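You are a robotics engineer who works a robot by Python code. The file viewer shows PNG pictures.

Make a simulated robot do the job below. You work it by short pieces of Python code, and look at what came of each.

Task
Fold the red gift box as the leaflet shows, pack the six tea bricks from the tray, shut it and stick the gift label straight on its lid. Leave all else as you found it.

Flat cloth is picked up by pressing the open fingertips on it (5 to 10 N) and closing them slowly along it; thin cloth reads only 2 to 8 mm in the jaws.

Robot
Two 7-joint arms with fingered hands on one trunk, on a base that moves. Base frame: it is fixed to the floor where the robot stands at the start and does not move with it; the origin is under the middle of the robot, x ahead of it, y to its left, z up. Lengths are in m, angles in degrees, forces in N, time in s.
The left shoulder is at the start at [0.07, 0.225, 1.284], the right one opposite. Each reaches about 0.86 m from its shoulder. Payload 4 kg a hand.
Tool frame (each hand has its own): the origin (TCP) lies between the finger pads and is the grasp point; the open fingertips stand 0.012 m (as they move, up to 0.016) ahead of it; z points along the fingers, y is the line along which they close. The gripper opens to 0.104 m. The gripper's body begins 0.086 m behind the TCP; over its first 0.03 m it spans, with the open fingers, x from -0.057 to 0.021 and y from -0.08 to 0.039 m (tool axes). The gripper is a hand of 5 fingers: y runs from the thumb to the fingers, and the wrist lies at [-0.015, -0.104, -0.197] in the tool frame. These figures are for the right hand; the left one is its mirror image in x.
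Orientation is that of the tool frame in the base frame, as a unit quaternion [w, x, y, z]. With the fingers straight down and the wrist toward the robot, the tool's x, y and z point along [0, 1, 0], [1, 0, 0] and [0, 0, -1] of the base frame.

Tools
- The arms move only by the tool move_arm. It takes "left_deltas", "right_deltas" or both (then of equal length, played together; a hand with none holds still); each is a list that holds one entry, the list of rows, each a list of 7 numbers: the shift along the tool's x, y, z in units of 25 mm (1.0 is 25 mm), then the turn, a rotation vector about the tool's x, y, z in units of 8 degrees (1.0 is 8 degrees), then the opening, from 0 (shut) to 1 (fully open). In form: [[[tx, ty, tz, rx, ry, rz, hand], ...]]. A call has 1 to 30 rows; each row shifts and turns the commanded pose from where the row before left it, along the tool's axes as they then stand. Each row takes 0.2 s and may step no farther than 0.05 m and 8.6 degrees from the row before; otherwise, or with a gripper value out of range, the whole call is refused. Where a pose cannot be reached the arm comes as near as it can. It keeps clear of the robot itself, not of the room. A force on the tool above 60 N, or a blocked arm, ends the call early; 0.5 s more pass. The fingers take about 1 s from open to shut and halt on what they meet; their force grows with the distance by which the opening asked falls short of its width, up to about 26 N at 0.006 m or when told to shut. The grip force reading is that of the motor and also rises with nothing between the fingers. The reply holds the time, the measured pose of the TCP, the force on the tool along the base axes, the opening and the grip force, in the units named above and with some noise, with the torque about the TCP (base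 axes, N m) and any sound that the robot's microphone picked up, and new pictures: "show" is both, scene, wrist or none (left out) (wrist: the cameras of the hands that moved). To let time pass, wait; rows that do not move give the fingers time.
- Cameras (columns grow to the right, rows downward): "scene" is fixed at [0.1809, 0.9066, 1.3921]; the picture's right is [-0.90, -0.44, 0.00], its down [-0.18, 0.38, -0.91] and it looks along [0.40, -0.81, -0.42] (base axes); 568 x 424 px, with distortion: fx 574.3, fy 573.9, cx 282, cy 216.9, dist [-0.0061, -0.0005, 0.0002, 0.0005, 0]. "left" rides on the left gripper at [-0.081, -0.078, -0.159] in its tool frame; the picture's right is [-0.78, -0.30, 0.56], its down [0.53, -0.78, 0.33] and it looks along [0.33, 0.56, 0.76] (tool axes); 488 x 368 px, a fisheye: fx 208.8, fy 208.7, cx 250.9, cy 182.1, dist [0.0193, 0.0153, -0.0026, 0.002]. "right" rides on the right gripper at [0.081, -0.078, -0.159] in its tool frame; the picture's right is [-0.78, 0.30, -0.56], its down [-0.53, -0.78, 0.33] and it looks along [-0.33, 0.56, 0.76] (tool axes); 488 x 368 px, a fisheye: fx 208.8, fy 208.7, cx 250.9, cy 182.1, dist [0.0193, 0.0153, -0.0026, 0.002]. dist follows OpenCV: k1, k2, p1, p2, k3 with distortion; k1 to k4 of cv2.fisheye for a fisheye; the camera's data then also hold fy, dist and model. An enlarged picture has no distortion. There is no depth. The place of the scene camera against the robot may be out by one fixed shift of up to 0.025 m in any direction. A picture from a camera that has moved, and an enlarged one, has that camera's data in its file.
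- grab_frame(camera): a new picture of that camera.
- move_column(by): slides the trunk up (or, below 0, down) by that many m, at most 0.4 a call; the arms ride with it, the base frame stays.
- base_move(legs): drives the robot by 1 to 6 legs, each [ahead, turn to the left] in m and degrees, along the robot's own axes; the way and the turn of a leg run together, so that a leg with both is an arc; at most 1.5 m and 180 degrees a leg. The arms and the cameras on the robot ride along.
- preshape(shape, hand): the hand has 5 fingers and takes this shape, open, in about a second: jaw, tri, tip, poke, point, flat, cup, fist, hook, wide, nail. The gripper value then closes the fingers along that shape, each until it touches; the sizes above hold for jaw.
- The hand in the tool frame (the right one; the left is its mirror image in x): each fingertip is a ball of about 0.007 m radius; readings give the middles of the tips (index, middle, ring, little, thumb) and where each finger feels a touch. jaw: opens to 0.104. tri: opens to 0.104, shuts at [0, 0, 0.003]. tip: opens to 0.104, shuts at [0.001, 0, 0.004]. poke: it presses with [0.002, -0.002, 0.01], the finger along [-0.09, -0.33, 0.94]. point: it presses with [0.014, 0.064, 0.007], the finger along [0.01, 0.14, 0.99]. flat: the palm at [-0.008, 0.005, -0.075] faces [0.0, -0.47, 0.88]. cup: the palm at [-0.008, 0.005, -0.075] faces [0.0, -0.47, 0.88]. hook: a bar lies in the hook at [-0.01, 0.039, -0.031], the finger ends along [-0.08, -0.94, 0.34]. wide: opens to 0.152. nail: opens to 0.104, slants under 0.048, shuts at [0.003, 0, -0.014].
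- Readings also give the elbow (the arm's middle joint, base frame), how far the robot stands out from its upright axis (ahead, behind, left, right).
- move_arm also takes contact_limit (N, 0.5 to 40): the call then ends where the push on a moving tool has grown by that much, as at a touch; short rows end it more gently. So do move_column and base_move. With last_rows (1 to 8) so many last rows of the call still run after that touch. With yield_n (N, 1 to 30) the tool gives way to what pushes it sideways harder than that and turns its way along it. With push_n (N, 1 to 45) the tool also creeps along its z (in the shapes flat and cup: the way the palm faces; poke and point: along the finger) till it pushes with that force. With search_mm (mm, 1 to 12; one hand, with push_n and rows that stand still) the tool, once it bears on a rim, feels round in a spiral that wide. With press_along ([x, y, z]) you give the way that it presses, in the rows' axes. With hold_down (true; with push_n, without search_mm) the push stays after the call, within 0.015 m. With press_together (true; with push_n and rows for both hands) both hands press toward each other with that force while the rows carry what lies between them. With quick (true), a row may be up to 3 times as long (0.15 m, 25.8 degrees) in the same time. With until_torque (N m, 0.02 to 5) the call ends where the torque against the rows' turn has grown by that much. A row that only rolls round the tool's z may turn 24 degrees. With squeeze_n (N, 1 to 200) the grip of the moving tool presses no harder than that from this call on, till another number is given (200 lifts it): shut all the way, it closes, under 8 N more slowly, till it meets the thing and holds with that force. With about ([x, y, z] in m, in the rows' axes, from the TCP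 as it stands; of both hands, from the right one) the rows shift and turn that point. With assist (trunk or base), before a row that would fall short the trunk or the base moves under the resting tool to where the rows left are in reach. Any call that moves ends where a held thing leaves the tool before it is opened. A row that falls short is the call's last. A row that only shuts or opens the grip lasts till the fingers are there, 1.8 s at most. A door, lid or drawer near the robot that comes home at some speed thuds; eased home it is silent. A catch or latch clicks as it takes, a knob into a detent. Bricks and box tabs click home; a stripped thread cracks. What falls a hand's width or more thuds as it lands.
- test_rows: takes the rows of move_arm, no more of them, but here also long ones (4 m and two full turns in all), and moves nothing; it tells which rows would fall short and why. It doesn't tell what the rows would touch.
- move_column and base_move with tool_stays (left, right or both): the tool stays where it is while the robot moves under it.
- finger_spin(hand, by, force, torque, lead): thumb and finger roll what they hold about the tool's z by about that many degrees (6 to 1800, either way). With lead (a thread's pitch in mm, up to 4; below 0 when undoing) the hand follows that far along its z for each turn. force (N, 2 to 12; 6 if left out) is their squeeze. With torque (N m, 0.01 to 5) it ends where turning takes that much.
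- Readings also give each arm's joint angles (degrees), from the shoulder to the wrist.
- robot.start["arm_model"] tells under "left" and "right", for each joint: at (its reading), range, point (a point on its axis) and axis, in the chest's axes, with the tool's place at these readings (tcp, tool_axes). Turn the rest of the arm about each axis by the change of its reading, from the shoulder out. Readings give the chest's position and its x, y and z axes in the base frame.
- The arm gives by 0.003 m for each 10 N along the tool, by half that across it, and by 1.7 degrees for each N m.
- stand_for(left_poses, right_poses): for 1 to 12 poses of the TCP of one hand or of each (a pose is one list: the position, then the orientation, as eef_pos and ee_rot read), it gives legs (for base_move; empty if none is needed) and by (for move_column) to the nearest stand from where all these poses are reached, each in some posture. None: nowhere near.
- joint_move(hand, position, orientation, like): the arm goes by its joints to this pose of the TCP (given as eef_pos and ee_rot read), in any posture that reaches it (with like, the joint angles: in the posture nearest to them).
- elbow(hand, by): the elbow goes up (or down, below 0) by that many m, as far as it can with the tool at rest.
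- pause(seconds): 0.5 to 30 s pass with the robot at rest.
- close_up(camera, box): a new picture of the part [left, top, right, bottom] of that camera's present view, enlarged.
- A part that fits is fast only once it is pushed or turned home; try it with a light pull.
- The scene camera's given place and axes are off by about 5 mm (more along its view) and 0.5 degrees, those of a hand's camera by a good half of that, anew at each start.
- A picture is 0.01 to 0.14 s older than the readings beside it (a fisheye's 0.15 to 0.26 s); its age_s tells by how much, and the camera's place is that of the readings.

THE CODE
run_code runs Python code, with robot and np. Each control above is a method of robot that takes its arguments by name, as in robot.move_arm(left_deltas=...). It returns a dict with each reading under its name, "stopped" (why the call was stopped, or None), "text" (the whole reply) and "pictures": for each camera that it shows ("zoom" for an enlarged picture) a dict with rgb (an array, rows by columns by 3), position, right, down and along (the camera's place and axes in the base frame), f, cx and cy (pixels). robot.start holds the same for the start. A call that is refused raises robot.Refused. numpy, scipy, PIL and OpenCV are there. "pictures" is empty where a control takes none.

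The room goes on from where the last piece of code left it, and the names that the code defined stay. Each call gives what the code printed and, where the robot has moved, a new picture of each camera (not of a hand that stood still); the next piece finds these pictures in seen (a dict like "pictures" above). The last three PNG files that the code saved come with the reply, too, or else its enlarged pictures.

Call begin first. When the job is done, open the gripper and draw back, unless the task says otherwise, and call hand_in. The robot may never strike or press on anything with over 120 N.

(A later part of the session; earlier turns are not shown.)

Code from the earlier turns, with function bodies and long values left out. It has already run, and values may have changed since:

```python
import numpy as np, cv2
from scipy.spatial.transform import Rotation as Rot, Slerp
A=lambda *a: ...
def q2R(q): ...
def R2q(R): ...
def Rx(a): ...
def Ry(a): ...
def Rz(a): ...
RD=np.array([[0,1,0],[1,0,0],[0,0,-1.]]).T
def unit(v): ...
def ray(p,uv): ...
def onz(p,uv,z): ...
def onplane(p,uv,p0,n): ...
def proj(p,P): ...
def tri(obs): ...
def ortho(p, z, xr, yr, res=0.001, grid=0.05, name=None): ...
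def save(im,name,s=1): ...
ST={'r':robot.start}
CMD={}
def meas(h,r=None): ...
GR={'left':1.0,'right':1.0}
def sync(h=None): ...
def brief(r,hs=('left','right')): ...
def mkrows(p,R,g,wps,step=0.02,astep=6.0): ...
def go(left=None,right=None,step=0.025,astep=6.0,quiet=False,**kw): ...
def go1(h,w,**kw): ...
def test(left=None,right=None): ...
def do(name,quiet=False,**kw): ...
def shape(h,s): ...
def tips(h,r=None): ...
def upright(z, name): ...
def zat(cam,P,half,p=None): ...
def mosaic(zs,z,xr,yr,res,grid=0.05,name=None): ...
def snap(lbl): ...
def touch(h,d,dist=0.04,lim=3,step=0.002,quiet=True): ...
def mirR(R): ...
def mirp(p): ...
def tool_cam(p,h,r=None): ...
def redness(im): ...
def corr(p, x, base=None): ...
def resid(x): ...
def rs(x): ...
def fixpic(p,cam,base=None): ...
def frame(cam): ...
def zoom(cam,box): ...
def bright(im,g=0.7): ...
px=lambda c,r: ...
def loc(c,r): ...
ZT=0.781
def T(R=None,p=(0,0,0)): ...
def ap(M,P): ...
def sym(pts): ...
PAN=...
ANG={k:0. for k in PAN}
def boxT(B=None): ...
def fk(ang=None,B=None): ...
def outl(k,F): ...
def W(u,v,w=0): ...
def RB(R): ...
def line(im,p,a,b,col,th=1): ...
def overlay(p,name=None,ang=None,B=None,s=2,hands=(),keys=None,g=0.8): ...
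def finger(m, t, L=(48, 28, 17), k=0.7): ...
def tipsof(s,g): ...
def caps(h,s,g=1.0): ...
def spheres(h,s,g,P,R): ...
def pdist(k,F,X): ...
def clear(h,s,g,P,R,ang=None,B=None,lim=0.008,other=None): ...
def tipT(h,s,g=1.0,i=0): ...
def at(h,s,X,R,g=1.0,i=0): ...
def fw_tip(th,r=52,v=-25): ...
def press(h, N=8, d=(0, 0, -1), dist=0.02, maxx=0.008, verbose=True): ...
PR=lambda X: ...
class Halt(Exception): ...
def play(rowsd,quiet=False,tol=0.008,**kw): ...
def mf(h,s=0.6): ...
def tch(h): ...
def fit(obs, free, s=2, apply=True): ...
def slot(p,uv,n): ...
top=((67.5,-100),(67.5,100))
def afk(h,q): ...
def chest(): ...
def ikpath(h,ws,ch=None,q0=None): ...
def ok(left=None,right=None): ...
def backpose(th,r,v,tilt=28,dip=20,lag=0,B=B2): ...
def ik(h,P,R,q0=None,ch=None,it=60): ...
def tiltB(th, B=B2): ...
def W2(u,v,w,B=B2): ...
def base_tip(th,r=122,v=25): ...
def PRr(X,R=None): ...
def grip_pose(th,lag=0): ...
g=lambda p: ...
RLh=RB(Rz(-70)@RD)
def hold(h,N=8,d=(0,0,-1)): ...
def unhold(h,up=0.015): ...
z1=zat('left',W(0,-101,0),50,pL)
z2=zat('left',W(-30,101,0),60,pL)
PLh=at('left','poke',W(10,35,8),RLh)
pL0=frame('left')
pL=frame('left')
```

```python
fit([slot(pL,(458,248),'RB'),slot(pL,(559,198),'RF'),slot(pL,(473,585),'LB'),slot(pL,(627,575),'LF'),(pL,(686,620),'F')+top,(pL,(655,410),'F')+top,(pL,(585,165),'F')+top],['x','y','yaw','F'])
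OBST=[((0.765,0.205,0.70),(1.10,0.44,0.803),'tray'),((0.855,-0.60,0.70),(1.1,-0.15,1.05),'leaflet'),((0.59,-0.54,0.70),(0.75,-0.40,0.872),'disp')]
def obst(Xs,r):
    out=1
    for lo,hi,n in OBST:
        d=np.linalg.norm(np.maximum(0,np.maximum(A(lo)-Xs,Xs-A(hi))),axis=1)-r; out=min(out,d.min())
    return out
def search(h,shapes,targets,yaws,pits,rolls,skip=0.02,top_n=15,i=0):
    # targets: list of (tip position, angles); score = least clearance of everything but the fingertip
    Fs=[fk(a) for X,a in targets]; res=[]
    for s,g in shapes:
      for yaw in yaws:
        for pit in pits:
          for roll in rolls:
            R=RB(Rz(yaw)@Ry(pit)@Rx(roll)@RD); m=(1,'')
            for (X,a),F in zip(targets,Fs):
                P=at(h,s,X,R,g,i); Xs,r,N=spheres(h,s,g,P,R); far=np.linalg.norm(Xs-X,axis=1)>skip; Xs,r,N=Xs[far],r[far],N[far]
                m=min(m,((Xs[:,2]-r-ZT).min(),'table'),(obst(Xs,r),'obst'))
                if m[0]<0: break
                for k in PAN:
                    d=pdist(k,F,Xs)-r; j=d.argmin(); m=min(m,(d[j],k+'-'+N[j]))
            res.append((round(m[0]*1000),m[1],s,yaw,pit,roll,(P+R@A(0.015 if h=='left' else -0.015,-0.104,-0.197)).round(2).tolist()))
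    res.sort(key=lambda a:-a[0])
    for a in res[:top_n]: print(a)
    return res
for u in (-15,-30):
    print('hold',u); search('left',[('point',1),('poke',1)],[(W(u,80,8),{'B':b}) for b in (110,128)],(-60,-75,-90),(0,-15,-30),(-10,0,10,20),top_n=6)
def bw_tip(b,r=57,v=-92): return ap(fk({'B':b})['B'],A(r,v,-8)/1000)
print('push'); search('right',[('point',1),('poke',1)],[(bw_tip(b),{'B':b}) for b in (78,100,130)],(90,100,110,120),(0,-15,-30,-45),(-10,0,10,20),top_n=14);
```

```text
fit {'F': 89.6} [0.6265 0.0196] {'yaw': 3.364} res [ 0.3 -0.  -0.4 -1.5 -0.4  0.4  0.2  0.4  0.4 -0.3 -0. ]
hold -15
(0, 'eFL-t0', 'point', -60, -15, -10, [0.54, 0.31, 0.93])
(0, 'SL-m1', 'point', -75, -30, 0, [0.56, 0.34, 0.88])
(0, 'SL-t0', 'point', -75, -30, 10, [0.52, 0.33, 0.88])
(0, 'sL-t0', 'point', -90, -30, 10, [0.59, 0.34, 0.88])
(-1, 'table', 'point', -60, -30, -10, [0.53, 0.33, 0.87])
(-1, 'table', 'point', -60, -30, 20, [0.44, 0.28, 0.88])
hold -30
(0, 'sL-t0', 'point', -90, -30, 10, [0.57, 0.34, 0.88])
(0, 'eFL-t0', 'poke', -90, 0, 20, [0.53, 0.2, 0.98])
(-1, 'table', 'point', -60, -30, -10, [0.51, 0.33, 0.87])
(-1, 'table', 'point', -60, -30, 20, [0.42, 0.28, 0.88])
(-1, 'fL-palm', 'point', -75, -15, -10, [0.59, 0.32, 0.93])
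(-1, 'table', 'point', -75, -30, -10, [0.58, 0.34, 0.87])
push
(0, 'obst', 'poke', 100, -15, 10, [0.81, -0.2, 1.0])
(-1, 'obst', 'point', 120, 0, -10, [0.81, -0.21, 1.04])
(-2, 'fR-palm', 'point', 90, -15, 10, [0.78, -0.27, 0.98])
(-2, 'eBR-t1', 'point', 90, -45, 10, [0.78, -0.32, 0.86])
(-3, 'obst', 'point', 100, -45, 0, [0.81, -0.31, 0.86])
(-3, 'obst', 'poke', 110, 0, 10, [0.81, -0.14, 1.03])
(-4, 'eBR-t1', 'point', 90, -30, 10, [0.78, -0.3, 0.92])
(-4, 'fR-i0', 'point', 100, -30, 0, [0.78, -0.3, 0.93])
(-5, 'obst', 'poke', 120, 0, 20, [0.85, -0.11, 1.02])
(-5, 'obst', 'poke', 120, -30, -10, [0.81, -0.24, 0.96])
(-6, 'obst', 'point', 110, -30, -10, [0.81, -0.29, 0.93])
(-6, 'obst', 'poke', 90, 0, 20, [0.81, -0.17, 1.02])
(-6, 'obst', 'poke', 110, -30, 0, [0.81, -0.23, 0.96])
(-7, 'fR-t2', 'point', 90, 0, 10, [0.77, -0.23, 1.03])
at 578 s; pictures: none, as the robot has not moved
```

```python
unhold('left',0.02)
RLh=RB(Rz(-60)@RD); PLh=at('left','poke',W(40,215,8),RLh)
def lid_pose(b,l,g=0.5,v=45,r=143):
    F=fk({'B':b,'lid':l})['lid']; Rm=F[:3,:3]
    R=np.stack([Rm[:,1],-Rm[:,2],-Rm[:,0]],1)
    return at('right','jaw',ap(F,A(r,v,-8)/1000),R,g,i=1),R
seq=[(79,0),(88,6),(97,12),(106,18),(115,22),(124,26)]
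for b,l in seq:
    P,R=lid_pose(b,l); print(b,P,np.linalg.det(R).round(1),clear('right','jaw',0.5,P,R,{'B':b,'lid':l},other=('left','poke',1,PLh,RLh)),clear('left','poke',1,PLh,RLh,{'B':b,'lid':l},lim=0.02))
w=[(CMD['left'][0]+A(0,0.03,0.08),None),(PLh+A(0,0,0.09),RLh),(PLh+A(0,0,0.008),RLh)]
assert ok(left=w); go(left=w,quiet=True,step=0.02)
P,R=lid_pose(79,0)
w0=[(A(0.50,-0.03,0.86),Rz(10)@Ry(-20)@RD),(A(0.58,0.0,0.97),Ry(-5)@RD),(A(0.64,0.04,1.09),RD),(P+A(0.005,0,0.09),R)]
test(right=w0+[lid_pose(*a) for a in seq]);
```

```text
79 [0.712  0.0807 0.9971] 1.0 {'lid': ('m2', 1), 'tuck': ('i2', 0)} {'eBL': ('m0', 18), 'sL': ('i1', 19), 'IL': ('i2', 0), 'table': ('i2', 2)}
88 [0.6628 0.0778 0.9944] 1.0 {'lid': ('m2', 1), 'tuck': ('i2', 0)} {'eBL': ('m0', 15), 'sL': ('i1', 19), 'IL': ('i2', 0), 'table': ('i2', 2)}
97 [0.616  0.075  0.9802] 1.0 {'lid': ('m2', 1), 'tuck': ('i2', 0)} {'eBL': ('i0', 12), 'sL': ('i1', 19), 'IL': ('i2', 0), 'table': ('i2', 2)}
106 [0.5741 0.0726 0.9553] 1.0 {'lid': ('m2', 1), 'tuck': ('i2', 0)} {'eBL': ('i0', 8), 'sL': ('i1', 19), 'IL': ('i2', 0), 'table': ('i2', 2)}
115 [0.5425 0.0707 0.9259] 1.0 {'lid': ('m2', 1), 'tuck': ('m2', 0)} {'eBL': ('i0', 7), 'sL': ('i1', 19), 'IL': ('i2', 0), 'table': ('i2', 2)}
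124 [0.5179 0.0693 0.8907] 1.0 {'lid': ('m2', 1), 'tuck': ('i2', 0)} {'eBL': ('i0', 8), 'sL': ('i1', 19), 'IL': ('i2', 0), 'table': ('i2', 2)}
right hand would fall short: row 1, 2, 3, 4 (row 1: the arm would meet the robot's body; short by 0.069 m and 4.0 degrees; another posture of the arm reaches the last pose; with assist the robot looks for a place from which the rows are in reach)
right fingertips at the last pose, as now bent (base frame): [[0.54, 0.082, 0.985], [0.55, 0.06, 0.994], [0.543, 0.037, 0.99], [0.524, 0.014, 0.974], [0.498, 0.109, 0.964]]
at 584 s; pictures: scene, left
```

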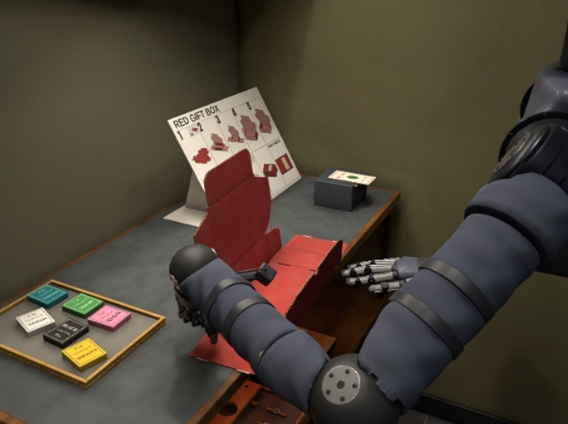

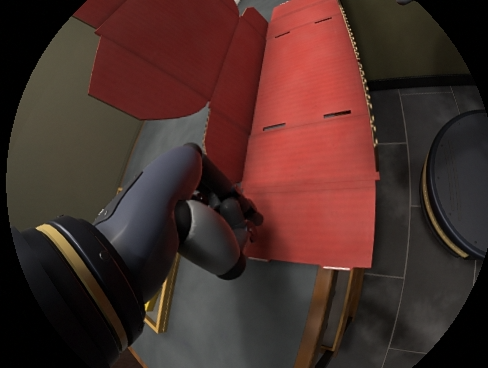

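```python
r=do('base_move',legs=[[-0.07,0]],tool_stays='left'); sync(); print(r['chest position'])
w0=[(A(0.48,-0.06,0.86),Rz(10)@Ry(-20)@RD),(A(0.58,0.0,0.97),Ry(-5)@RD),(A(0.63,0.04,1.09),RD),(P+A(0.005,0,0.09),R)]
test(right=w0+[lid_pose(*a) for a in seq]); print(r['right_joint angles'])
```

```text
t=586.2 stop=None
 L p=[0.6538 0.2362 0.8021] z=[-0.  0. -1.] y=[ 0.55 -0.84 -0.  ] F=[0.8, -0.8, -0.7] op=0.0001 gf=0.1
 R p=[ 0.3473 -0.0193  0.7775] z=[ 0.41  0.1  -0.9 ] y=[0.88 0.22 0.43] F=[-1.3, 0.2, 0.1] op=0.0000 gf=0.1
[0.0499, 0.0005, 1.1656]
every row is in reach
right fingertips at the last pose, as now bent (base frame): [[0.544, 0.084, 0.983], [0.554, 0.062, 0.992], [0.547, 0.04, 0.988], [0.528, 0.016, 0.972], [0.502, 0.111, 0.963]]
[16.6, 32.4, -93.4, 131.5, -46.2, -85.9, 78.6]
at 586 s; pictures: scene, right
```

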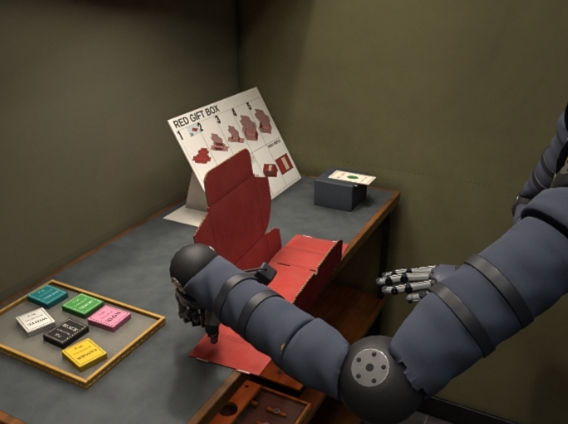

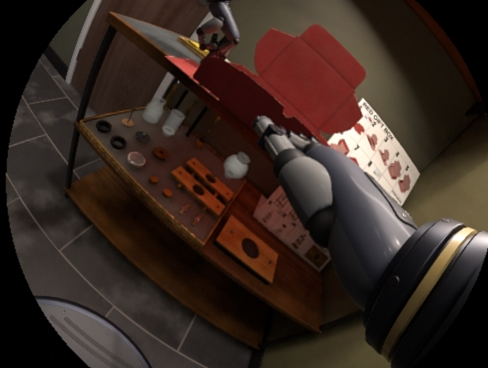

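```python
go(right=[w0[0],(A(0.55,0.0,0.96),Ry(-5)@RD)],quiet=True); shape('right','jaw')
P,R=lid_pose(79,0)
go(right=[(A(0.62,0.04,1.09),RD,0.5),(P+A(0.012,0,0.085),R)],quiet=True)
press('left',4,verbose=False); hold('left',8)
overlay(frame('right'),'a.png'); overlay(zat('scene',W(50,30,150),110),'b.png')
```

```text
t=600.4 stop=None
 L p=[0.6527 0.2351 0.7929] z=[ 0. -0. -1.] y=[ 0.55 -0.84  0.  ] F=[-1.2, 1.7, 9.5] op=0.0001 gf=0.0
   | left_mean force: [-0.03, 0.65, 7.07]
   | left_still pressing with: 8
   | left_touch: [[-0.0054, 0.0032, 0.0102], -, -, -, -]
   | right_mean force: [0.0, 0.29, 0.12]
   | left joints allow a turn about the tool's z of: [70.0, -200.0]
at 600 s; pictures: scene, right, left, a.png, b.png
```

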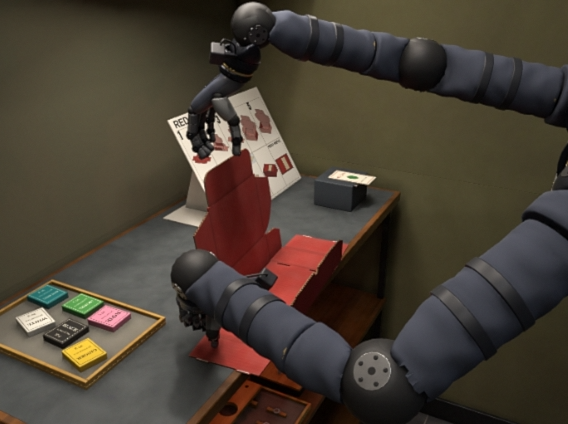

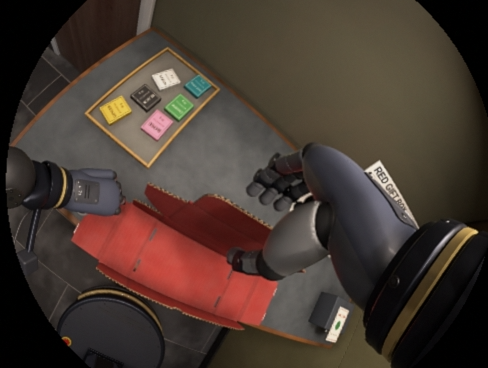

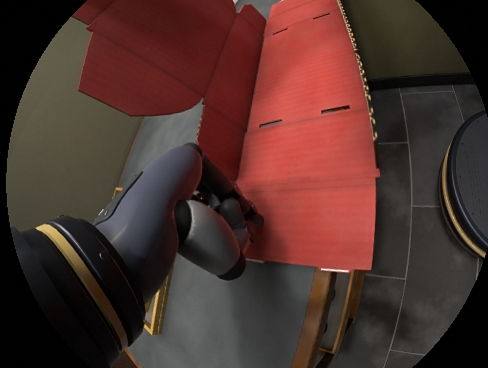

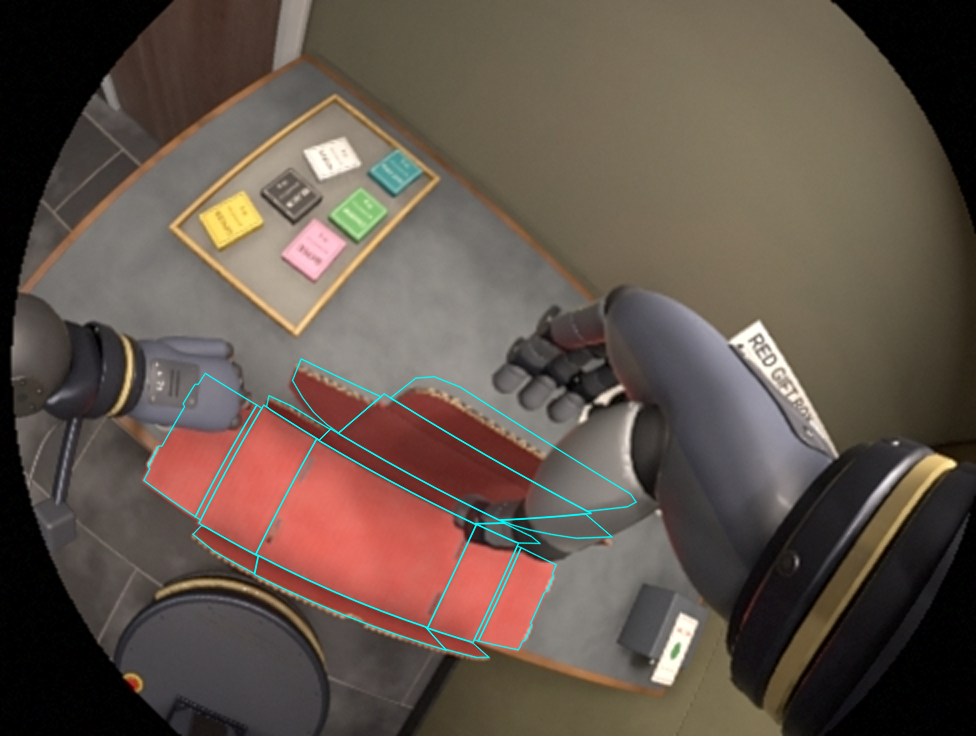

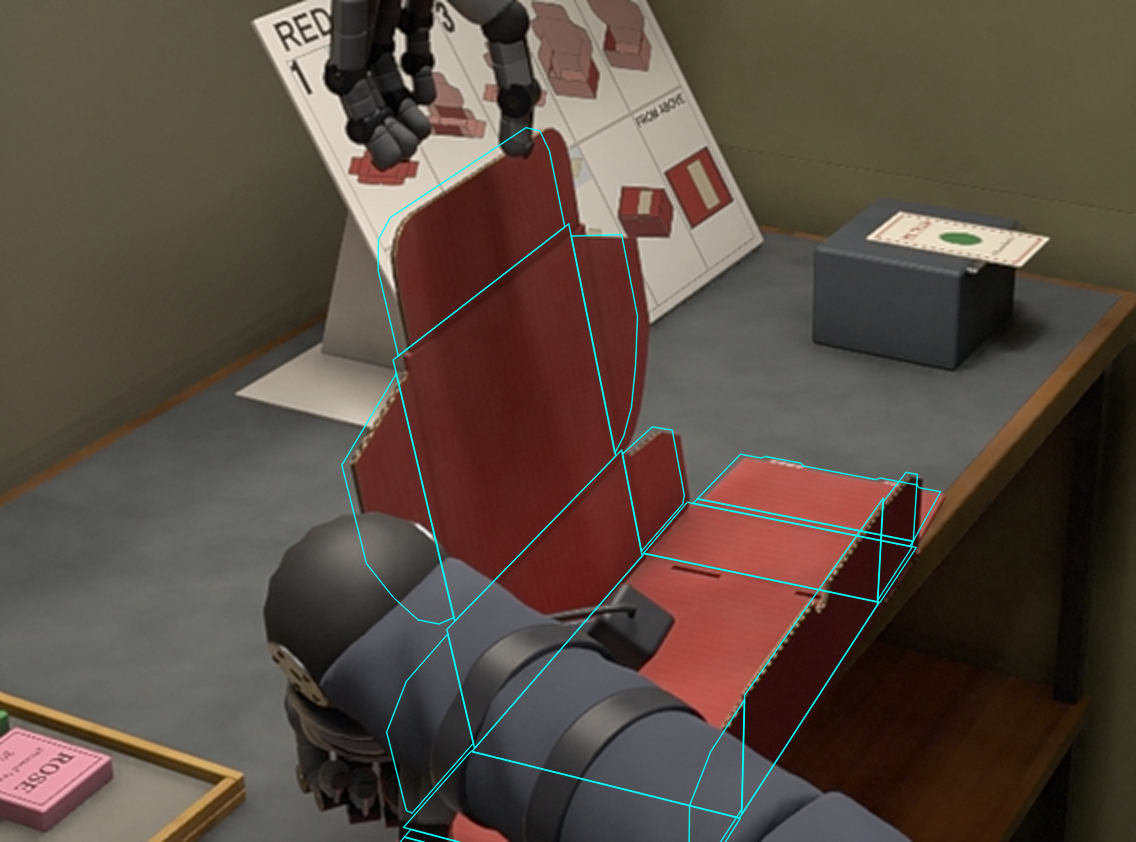

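```python
P,R=lid_pose(80,0)
go(right=[(P+A(0.010,0,0.0),R)],step=0.01,quiet=True)
for b,l in seq[1:5]:
    go(right=lid_pose(b,l),step=0.008,astep=3,quiet=True); print(b,mf('right'),ST['r']['left_mean force'],[k for k,a in zip('imrlt',tch('right') or []) if a])
pL=frame('left'); overlay(pL,'a.png',{'B':115,'lid':22}); overlay(zat('scene',W(0,30,80),110),'b.png',{'B':115,'lid':22})
```

```text
88 [0.01 0.19 0.51] [-1.97, 1.85, 7.4] []
97 [-0.24  0.02  0.27] [-1.39, 1.69, 7.53] []
106 [0.02 0.03 0.58] [-0.4, 0.81, 7.39] ['l']
115 [ 0.22 -0.01  0.35] [-0.35, 0.03, 9.83] ['l']
at 613 s; pictures: scene, right, a.png, b.png
```

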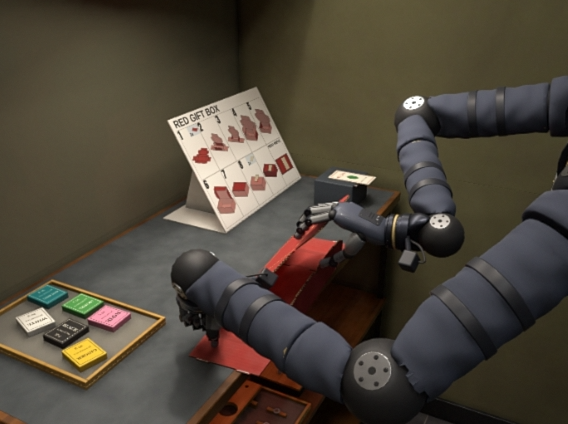

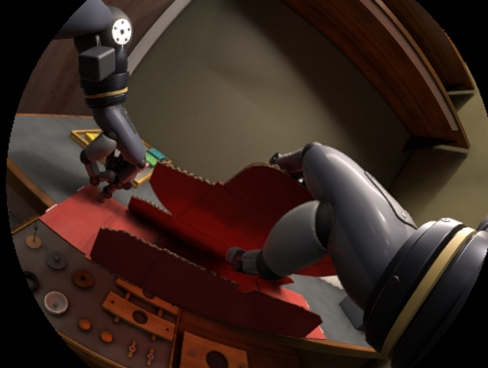

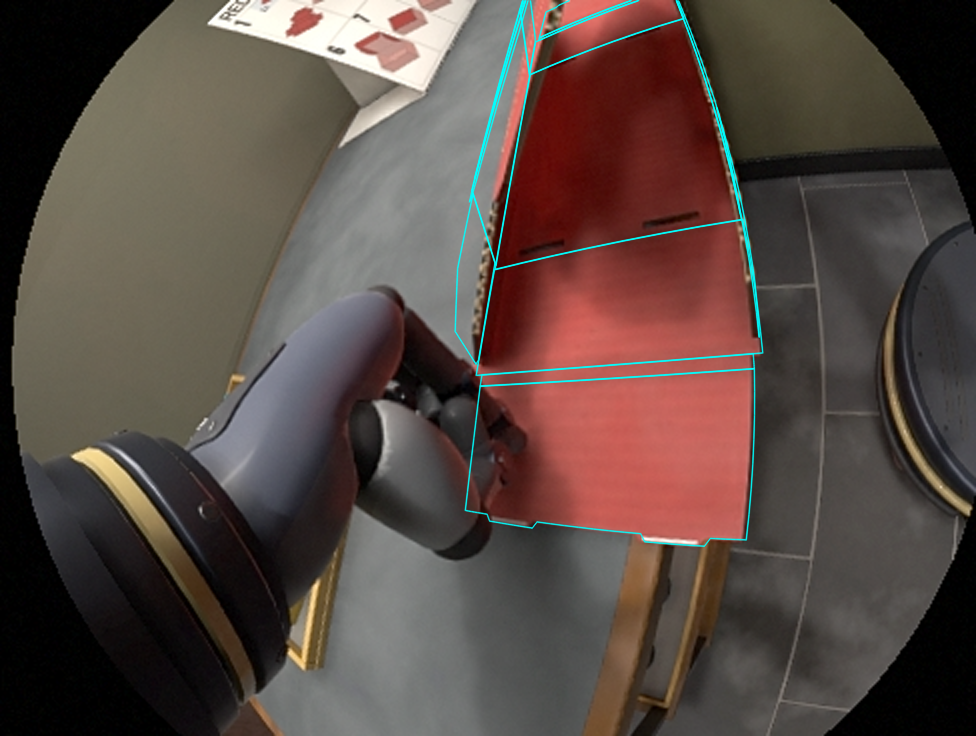

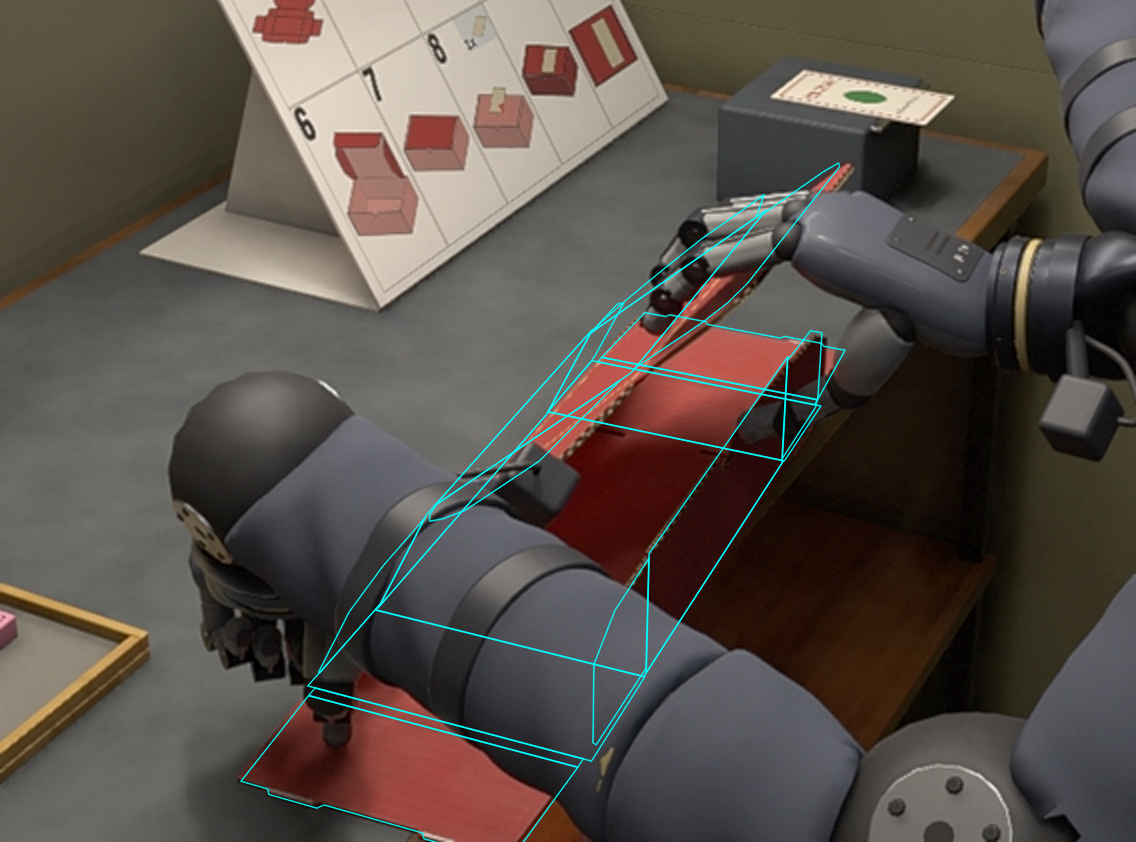

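```python
a,_=fit([slot(pL,(542,247),'LB'),slot(pL,(670,218),'LF'),(pL,(747,540),'IL',(66.4,65.8,1)),(pL,(480,300),'eBL',(42.5,-63),(67,-50)),(pL,(490,232),'eBL',(0,-65),(42.5,-63))],['x','y','yaw','B'],apply=False)
go(right=[lid_pose(*a) for a in [(106,18),(97,12),(88,6),(84,0)]],step=0.008,astep=3,quiet=True); do('pause',quiet=True,seconds=1)
pL=frame('left'); overlay(pL,'a.png',{'B':90,'lid':0}); overlay(zat('scene',W(30,30,120),110),'b.png',{'B':90,'lid':0})
```

```text
fit {'B': 126.2} [0.6283 0.0196] {'yaw': 3.784} res [-0.2  0.2  0.5  0.3 -0.3 -0.6  0.1 -0.1]
at 619 s; pictures: scene, right, a.png, b.png
```

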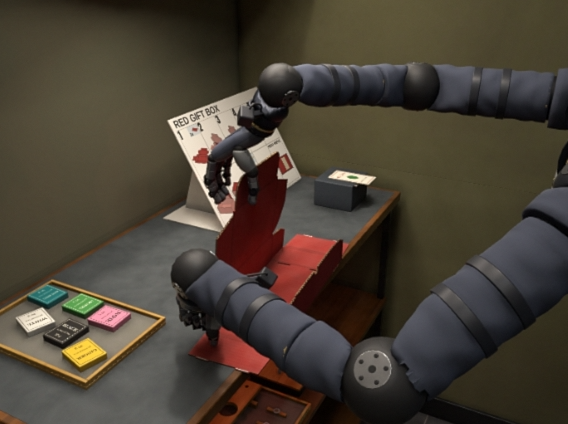

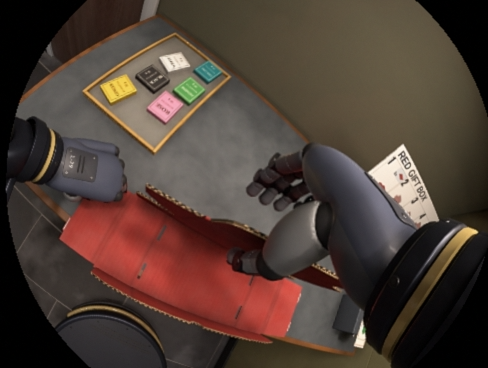

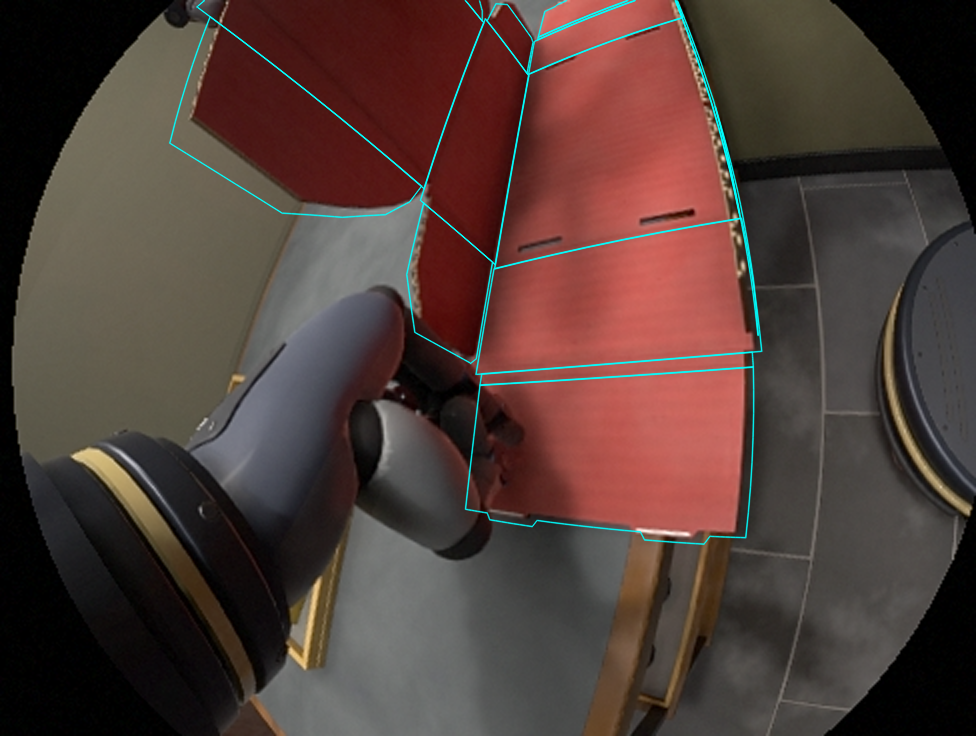

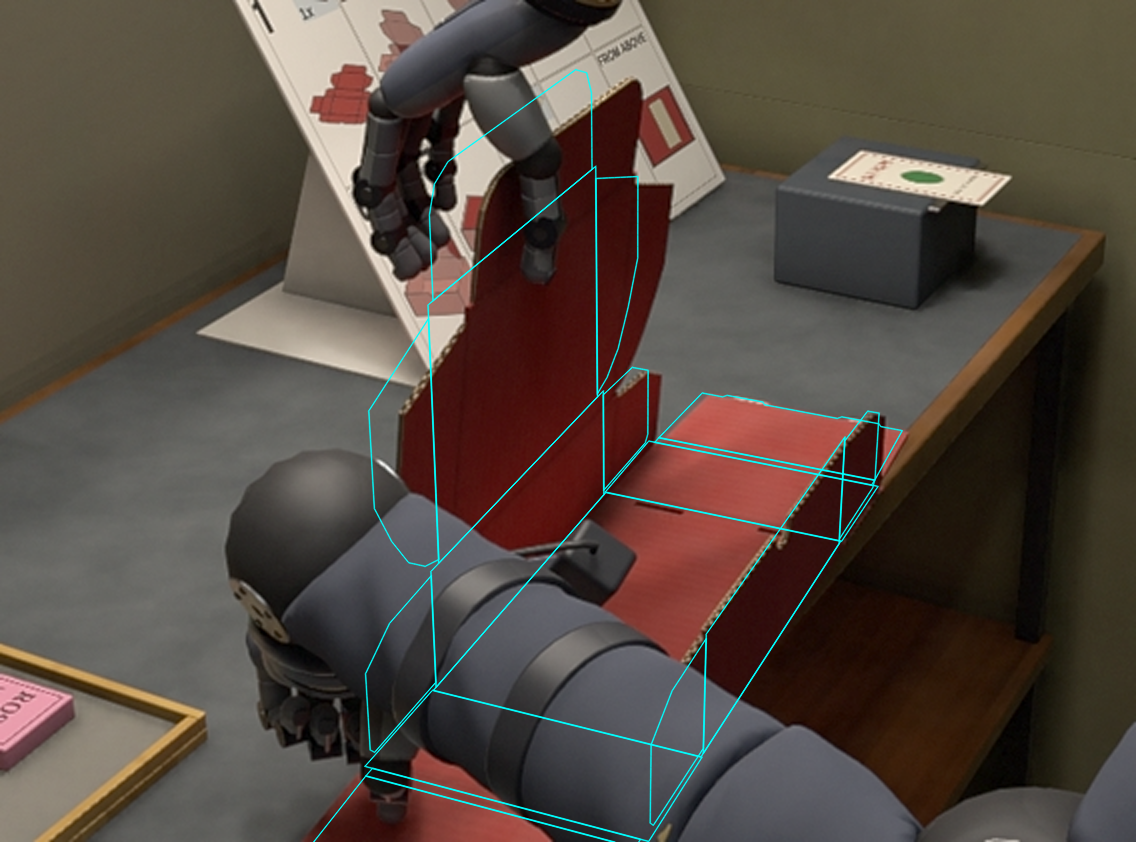

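```python
P,R=lid_pose(83,-2); P=P+R[:,1]*0.049
go(right=(P,R),step=0.005,astep=2,quiet=True)
P,R=lid_pose(91,0); P=P+R[:,1]*0.022
go(right=[(P,R),(P+A(0,0,0.085),R)],step=0.008,astep=2,quiet=True); do('pause',quiet=True,seconds=1)
pL=frame('left'); overlay(pL,'a.png',{'B':90,'lid':0}); pS=zat('scene',W(30,30,120),110); overlay(pS,'b.png',{'B':90,'lid':0})
```

```text
at 628 s; pictures: scene, right, a.png, b.png
```

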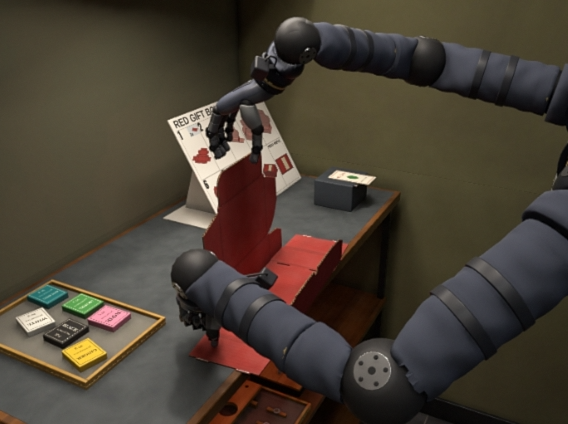

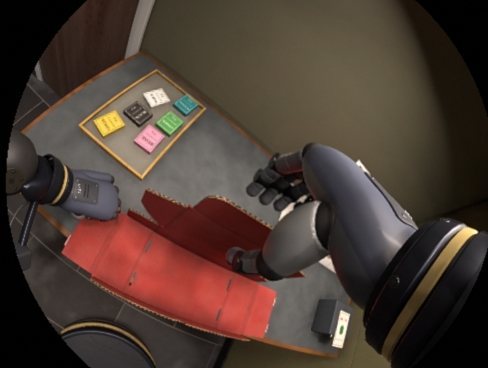

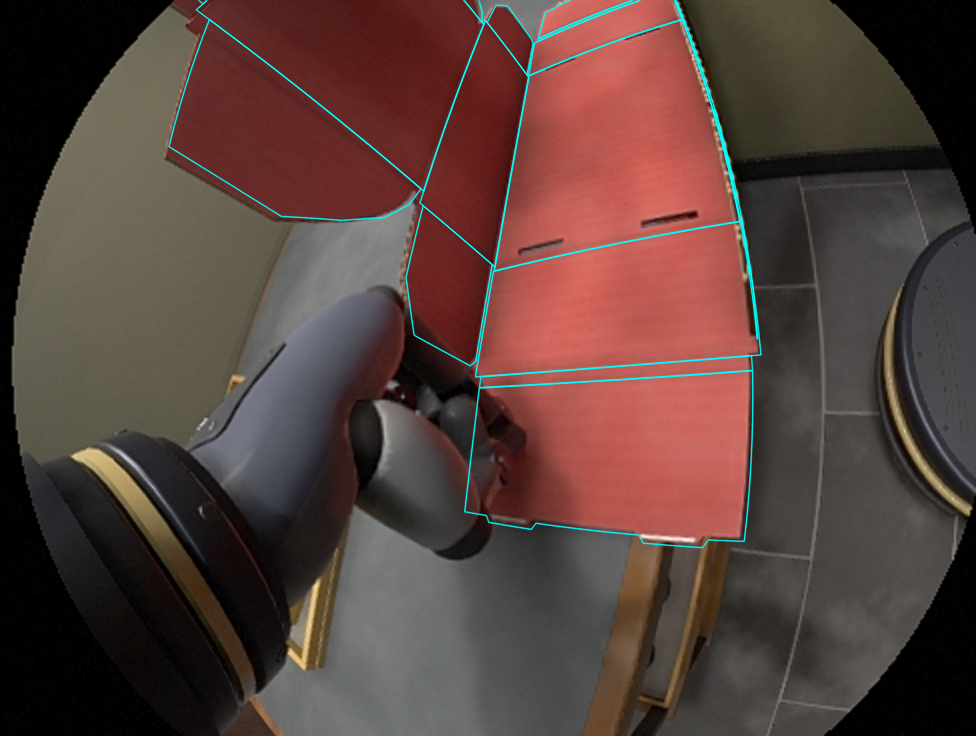

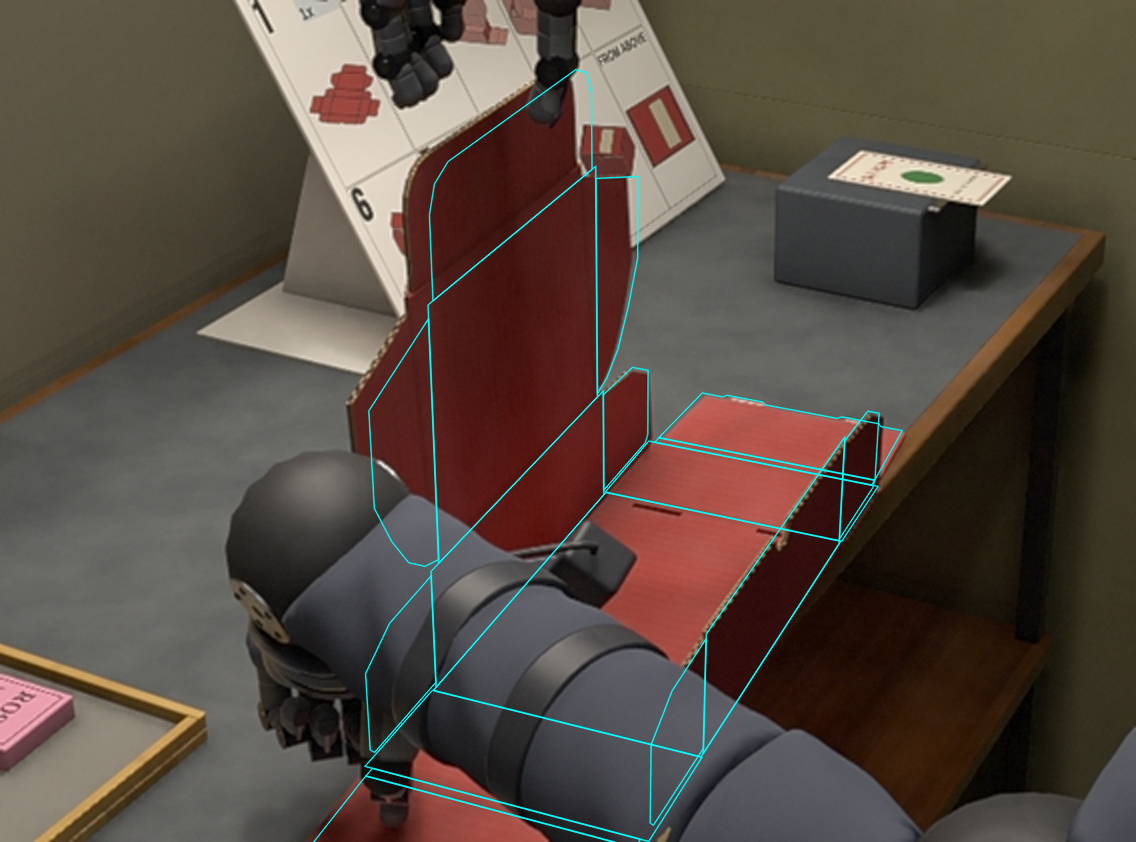

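```python
ANG.update(B=87,lid=0,F=89)
def ear_tip(k,a,r=50,h=46):
    F=fk({k:a})[k]; s=np.sign(PAN[k][3][3][1]); return ap(F,A(r,s*h,-8)/1000)
for k in ('eFL','eBL'):
    for aa in ((-5,),(30,),(60,),(90,),(130,)):
        print(k,aa); search('left',[('point',1)],[(ear_tip(k,a),{k:a}) for a in aa],(0,-20,-40,-60,-80,-100),(10,0,-15,-30),(-15,0,15),top_n=6,skip=0.022)
```

```text
eFL (-5,)
(13, 'eFL-i1', 'point', -20, -30, 15, [0.29, 0.22, 0.92])
(13, 'eFL-i1', 'point', -40, -30, 15, [0.32, 0.29, 0.92])
(12, 'eFL-i1', 'point', 0, -30, -15, [0.29, 0.23, 0.91])
(12, 'eFL-i1', 'point', 0, -30, 0, [0.29, 0.18, 0.92])
(12, 'eFL-i1', 'point', -20, -30, 0, [0.31, 0.27, 0.92])
(12, 'eFL-i1', 'point', -60, -30, 15, [0.38, 0.36, 0.92])
eFL (30,)
(14, 'eFL-i1', 'point', 0, -30, -15, [0.32, 0.23, 0.91])
(13, 'eFL-i1', 'point', -20, -30, -15, [0.36, 0.31, 0.91])
(13, 'eFL-i1', 'point', -60, -30, 15, [0.41, 0.36, 0.92])
(13, 'eFL-i1', 'point', -80, -30, 15, [0.48, 0.4, 0.92])
(12, 'eFL-i1', 'point', -20, -30, 0, [0.34, 0.27, 0.92])
(12, 'eFL-i1', 'point', -40, -30, -15, [0.42, 0.37, 0.91])
eFL (60,)
(14, 'eFL-i1', 'point', -40, -30, -15, [0.44, 0.36, 0.91])
(13, 'eFL-i1', 'point', -20, -30, -15, [0.38, 0.3, 0.91])
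(13, 'eFL-i1', 'point', -60, -30, -15, [0.52, 0.39, 0.91])
(13, 'eFL-i1', 'point', -80, -30, 15, [0.51, 0.39, 0.92])
(13, 'eFL-i1', 'point', -100, -30, 15, [0.59, 0.4, 0.92])
(12, 'eFL-i1', 'point', 0, -30, -15, [0.35, 0.22, 0.91])
eFL (90,)
(14, 'eFL-i1', 'point', -60, -30, -15, [0.53, 0.37, 0.91])
(14, 'eFL-i1', 'point', -80, -30, -15, [0.62, 0.38, 0.91])
(13, 'eFL-i1', 'point', -40, -30, -15, [0.46, 0.33, 0.91])
(13, 'eFL-i1', 'point', -100, -30, 0, [0.65, 0.37, 0.92])
(12, 'eFL-i1', 'point', -80, -30, 0, [0.57, 0.37, 0.92])
(12, 'eFL-i1', 'point', -100, -30, 15, [0.6, 0.38, 0.92])
eFL (130,)
(13, 'eFL-i1', 'point', -80, -30, -15, [0.61, 0.34, 0.91])
(11, 'eFL-t2', 'point', -40, 10, -15, [0.54, 0.24, 1.04])
(11, 'eFL-i1', 'point', -60, 0, -15, [0.57, 0.28, 1.01])
(11, 'eFL-i1', 'point', -60, -15, -15, [0.54, 0.31, 0.96])
(11, 'eFL-i1', 'point', -60, -30, -15, [0.53, 0.34, 0.91])
(11, 'eFL-i1', 'point', -80, -15, -15, [0.62, 0.32, 0.96])
eBL (-5,)
(11, 'eBL-i1', 'point', -20, 10, -15, [0.6, 0.29, 1.04])
(11, 'eBL-i1', 'point', -40, 10, -15, [0.65, 0.32, 1.04])
(11, 'eBL-i1', 'point', -60, 10, -15, [0.7, 0.33, 1.04])
(11, 'obst', 'point', -100, -30, -15, [0.81, 0.4, 0.9])
(10, 'eBL-i1', 'point', 0, 10, -15, [0.57, 0.25, 1.04])
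(10, 'eBL-i1', 'point', -40, 0, -15, [0.62, 0.34, 1.01])
eBL (30,)
(13, 'eBL-i1', 'point', -80, -30, -15, [0.7, 0.42, 0.91])
(13, 'eBL-i1', 'point', -100, -30, -15, [0.78, 0.4, 0.91])
(11, 'eBL-i1', 'point', 0, 10, -15, [0.54, 0.25, 1.04])
(11, 'eBL-i1', 'point', -20, 10, -15, [0.57, 0.29, 1.04])
(11, 'eBL-i1', 'point', -60, -30, -15, [0.61, 0.41, 0.91])
(11, 'eBL-i1', 'point', -100, -30, 0, [0.73, 0.41, 0.92])
eBL (60,)
(14, 'eBL-i1', 'point', -80, -30, -15, [0.68, 0.41, 0.91])
(13, 'eBL-i1', 'point', -60, -30, -15, [0.59, 0.4, 0.91])
(12, 'eBL-i1', 'point', -40, -30, -15, [0.51, 0.36, 0.91])
(12, 'eBL-i1', 'point', -80, -30, 0, [0.62, 0.4, 0.92])
(12, 'eBL-i1', 'point', -100, -30, -15, [0.76, 0.38, 0.91])
(12, 'eBL-i1', 'point', -100, -30, 0, [0.71, 0.4, 0.92])
eBL (90,)
(14, 'eBL-i1', 'point', -40, -30, -15, [0.5, 0.34, 0.91])
(14, 'eBL-i1', 'point', -60, -30, -15, [0.58, 0.37, 0.91])
(13, 'eBL-i1', 'point', -60, -30, 0, [0.53, 0.35, 0.92])
(13, 'eBL-i1', 'point', -80, -30, 0, [0.62, 0.38, 0.92])
(13, 'eBL-i1', 'point', -80, -30, 15, [0.56, 0.36, 0.92])
(13, 'eBL-i1', 'point', -100, -30, 15, [0.65, 0.38, 0.92])
eBL (130,)
(14, 'eBL-i1', 'point', -60, -30, 15, [0.5, 0.29, 0.92])
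(14, 'eBL-i1', 'point', -80, -30, 15, [0.57, 0.33, 0.92])
(12, 'eBL-i1', 'point', -40, -30, -15, [0.51, 0.3, 0.91])
(12, 'eBL-i1', 'point', -60, -30, 0, [0.54, 0.32, 0.92])
(11, 'eBL-i1', 'point', -80, -15, 15, [0.58, 0.3, 0.98])
(10, 'eBL-i1', 'point', -60, -15, 15, [0.52, 0.26, 0.98])
at 628 s; pictures: none, as the robot has not moved
```

```python
for k in ('eFL','eBL'):
    print(k); search('left',[('point',1)],[(ear_tip(k,a),{k:a}) for a in (0,30,60,90,110,130)],(-20,-35,-50,-65,-80),(15,8,0,-15,-30),(-22,-15,-8,0,15),top_n=8,skip=0.022)
```

```text
eFL
(8, 'eFL-i1', 'point', -50, -30, -15, [0.49, 0.32, 0.91])
(8, 'eFL-i1', 'point', -65, -30, -8, [0.53, 0.33, 0.91])
(8, 'eFL-i1', 'point', -80, -30, 0, [0.56, 0.34, 0.92])
(7, 'eFL-i1', 'point', -65, -30, 0, [0.5, 0.32, 0.92])
(6, 'eFL-i1', 'point', -50, -15, -15, [0.51, 0.3, 0.96])
(6, 'eFL-i1', 'point', -50, -30, -22, [0.51, 0.33, 0.9])
(6, 'eFL-t2', 'point', -50, -30, -8, [0.47, 0.31, 0.91])
(6, 'eFL-i1', 'point', -65, -15, -8, [0.54, 0.31, 0.97])
eBL
(8, 'eBL-i1', 'point', -35, -15, -22, [0.53, 0.29, 0.96])
(8, 'eBL-i1', 'point', -50, -30, -22, [0.57, 0.34, 0.9])
(8, 'eBL-i1', 'point', -65, -30, -15, [0.61, 0.34, 0.91])
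(7, 'eBL-i1', 'point', -20, -15, -22, [0.49, 0.26, 0.96])
(7, 'eBL-i1', 'point', -35, -15, -15, [0.52, 0.28, 0.97])
(7, 'eBL-i1', 'point', -50, -15, -8, [0.55, 0.29, 0.97])
(7, 'eBL-i1', 'point', -50, -30, -15, [0.55, 0.33, 0.91])
(7, 'eBL-i1', 'point', -65, -30, -22, [0.63, 0.35, 0.9])
at 628 s; pictures: none, as the robot has not moved
```

```python
def Rside(h,yaw,pit=0,roll=0):
    R=Rz(yaw)@Ry(pit)@Rx(roll)@RD
    return RB(R if h=='left' else mirR(R))
def pathclear(h,s,ws,ang=None,g=1,n=6,lim=0.004):
    p,R=CMD[h]; bad=[]
    for j,w in enumerate(ws):
        p2=A(w[0]); R2=R if w[1] is None else w[1]; rv=Rot.from_matrix(R.T@R2).as_rotvec()
        for t in np.linspace(0,1,n+1)[1:]:
            Pi=p+(p2-p)*t; Ri=R@Rot.from_rotvec(rv*t).as_matrix(); o='left' if h=='right' else 'right'
            c=clear(h,s,g,Pi,Ri,ang,lim=lim,other=(o,ST['r'][o+'_shape'],GR[o],*CMD[o])); X,r,N=spheres(h,s,g,Pi,Ri)
            if obst(X,r)<lim: c['obst']=round(obst(X,r)*1000)
            if c: bad.append((j,round(t,2),c))
        p,R=p2,R2
    for b in bad: print('  near',b)
    return not bad
def safe(h,ws,ang=None,**kw):
    if isinstance(ws,tuple): ws=[ws]
    assert pathclear(h,ST['r'][h+'_shape'],ws,ang,GR[h]),'path'; assert ok(**{h:ws}),'reach'
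    kw.setdefault('quiet',True); return go1(h,ws,**kw)
unhold('left',0.02)
safe('right',[(A(0.60,-0.02,1.08),RD),(A(0.56,-0.18,0.97),Rside('right',-40,-10,0))])
shape('right','point')
RLh=Rside('left',-70); PLh=at('left','poke',W(-2,-15,8),RLh)
safe('left',[(at('left','poke',W(0,200,70),RLh),RLh),(PLh+A(0,0,0.06),RLh),(PLh+A(0,0,0.008),RLh)],step=0.02)
pL=frame('left'); overlay(pL,'a.png')
```

```text
at 639 s; pictures: scene, right, left, a.png
```

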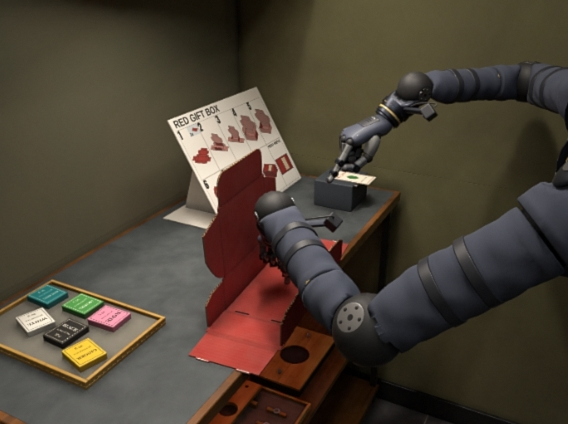

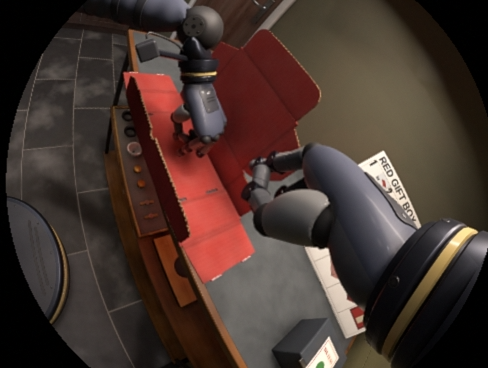

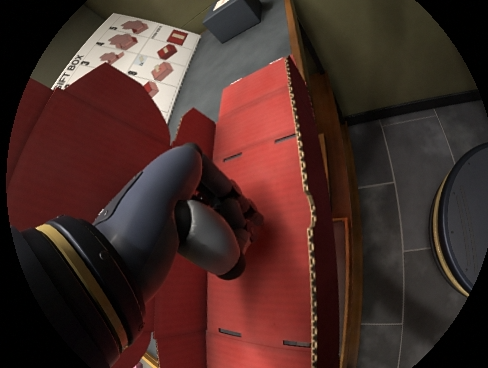

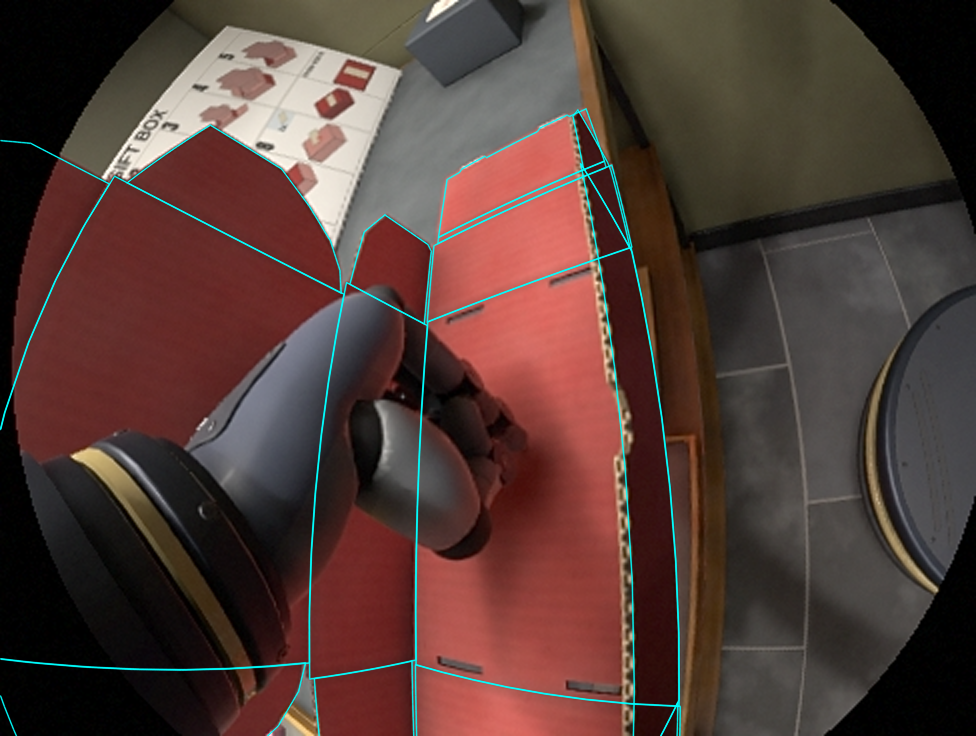

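```python
press('left',4,verbose=False); hold('left',10)
def fold_ear(h,k,amax=123,a0=-12,entry=None,R=None,aback=70):
    R=Rside(h,-55,-22,-15) if R is None else R; PP=lambda X:(at(h,'point',X,R),R); o='left' if h=='right' else 'right'
    for a in (60,90,amax): print('   ',a,clear(h,'point',1,*PP(ear_tip(k,a)),{k:a},other=(o,ST['r'][o+'_shape'],GR[o],*CMD[o])),clear(o,ST['r'][o+'_shape'],GR[o],*CMD[o],{k:a}))
    safe(h,[PP(X) for X in entry]+[PP(ear_tip(k,a0))],step=0.02)
    w=[PP(ear_tip(k,a)) for a in list(np.arange(a0+8,amax,8.))+[amax]]; assert ok(**{h:w})
    go1(h,w,step=0.008,quiet=True); print(mf(h),ST['r'][o+'_mean force'],tch(h))
    p0=frame(o)
    go1(h,[PP(ear_tip(k,a)) for a in np.arange(amax-8,aback,-8.)]+[PP(ear_tip(k,aback))],step=0.008,quiet=True); do('pause',quiet=True,seconds=0.8)
    return p0,frame(o)
p0,p1=fold_ear('right','eFR',entry=[W(-100,-165,110)])
overlay(p0,'a.png',{'eFR':123}); overlay(p1,'b.png',{'eFR':88})
```

```text
t=645.5 stop=None
 L p=[0.6256 0.0052 0.7921] z=[ 0. -0. -1.] y=[ 0.4  -0.92  0.  ] F=[0.4, 0.4, 9.4] op=0.0001 gf=0.1
   | left_mean force: [0.44, 0.74, 7.92]
   | left_still pressing with: 10
   | left_touch: [[-0.0051, 0.0014, 0.0101], -, -, -, -]
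   | right_mean force: [-0.09, -0.1, -0.16]
   | left joints allow a turn about the tool's z of: [70.0, -120.0]
    60 {'eFR': ('i2', 0)} {'base': ('i2', -1), 'table': ('i2', 1)}
    90 {'eFR': ('i2', 0)} {'base': ('i2', -1), 'table': ('i2', 1)}
    123 {'eFR': ('i2', 0)} {'base': ('i2', -1), 'table': ('i2', 1)}
[ 0.18 -0.55  0.28] [0.39, 1.46, 9.76] [[0.0199, 0.0686, 0.0053], None, None, None, None]
at 657 s; pictures: scene, right, left, a.png, b.png
```

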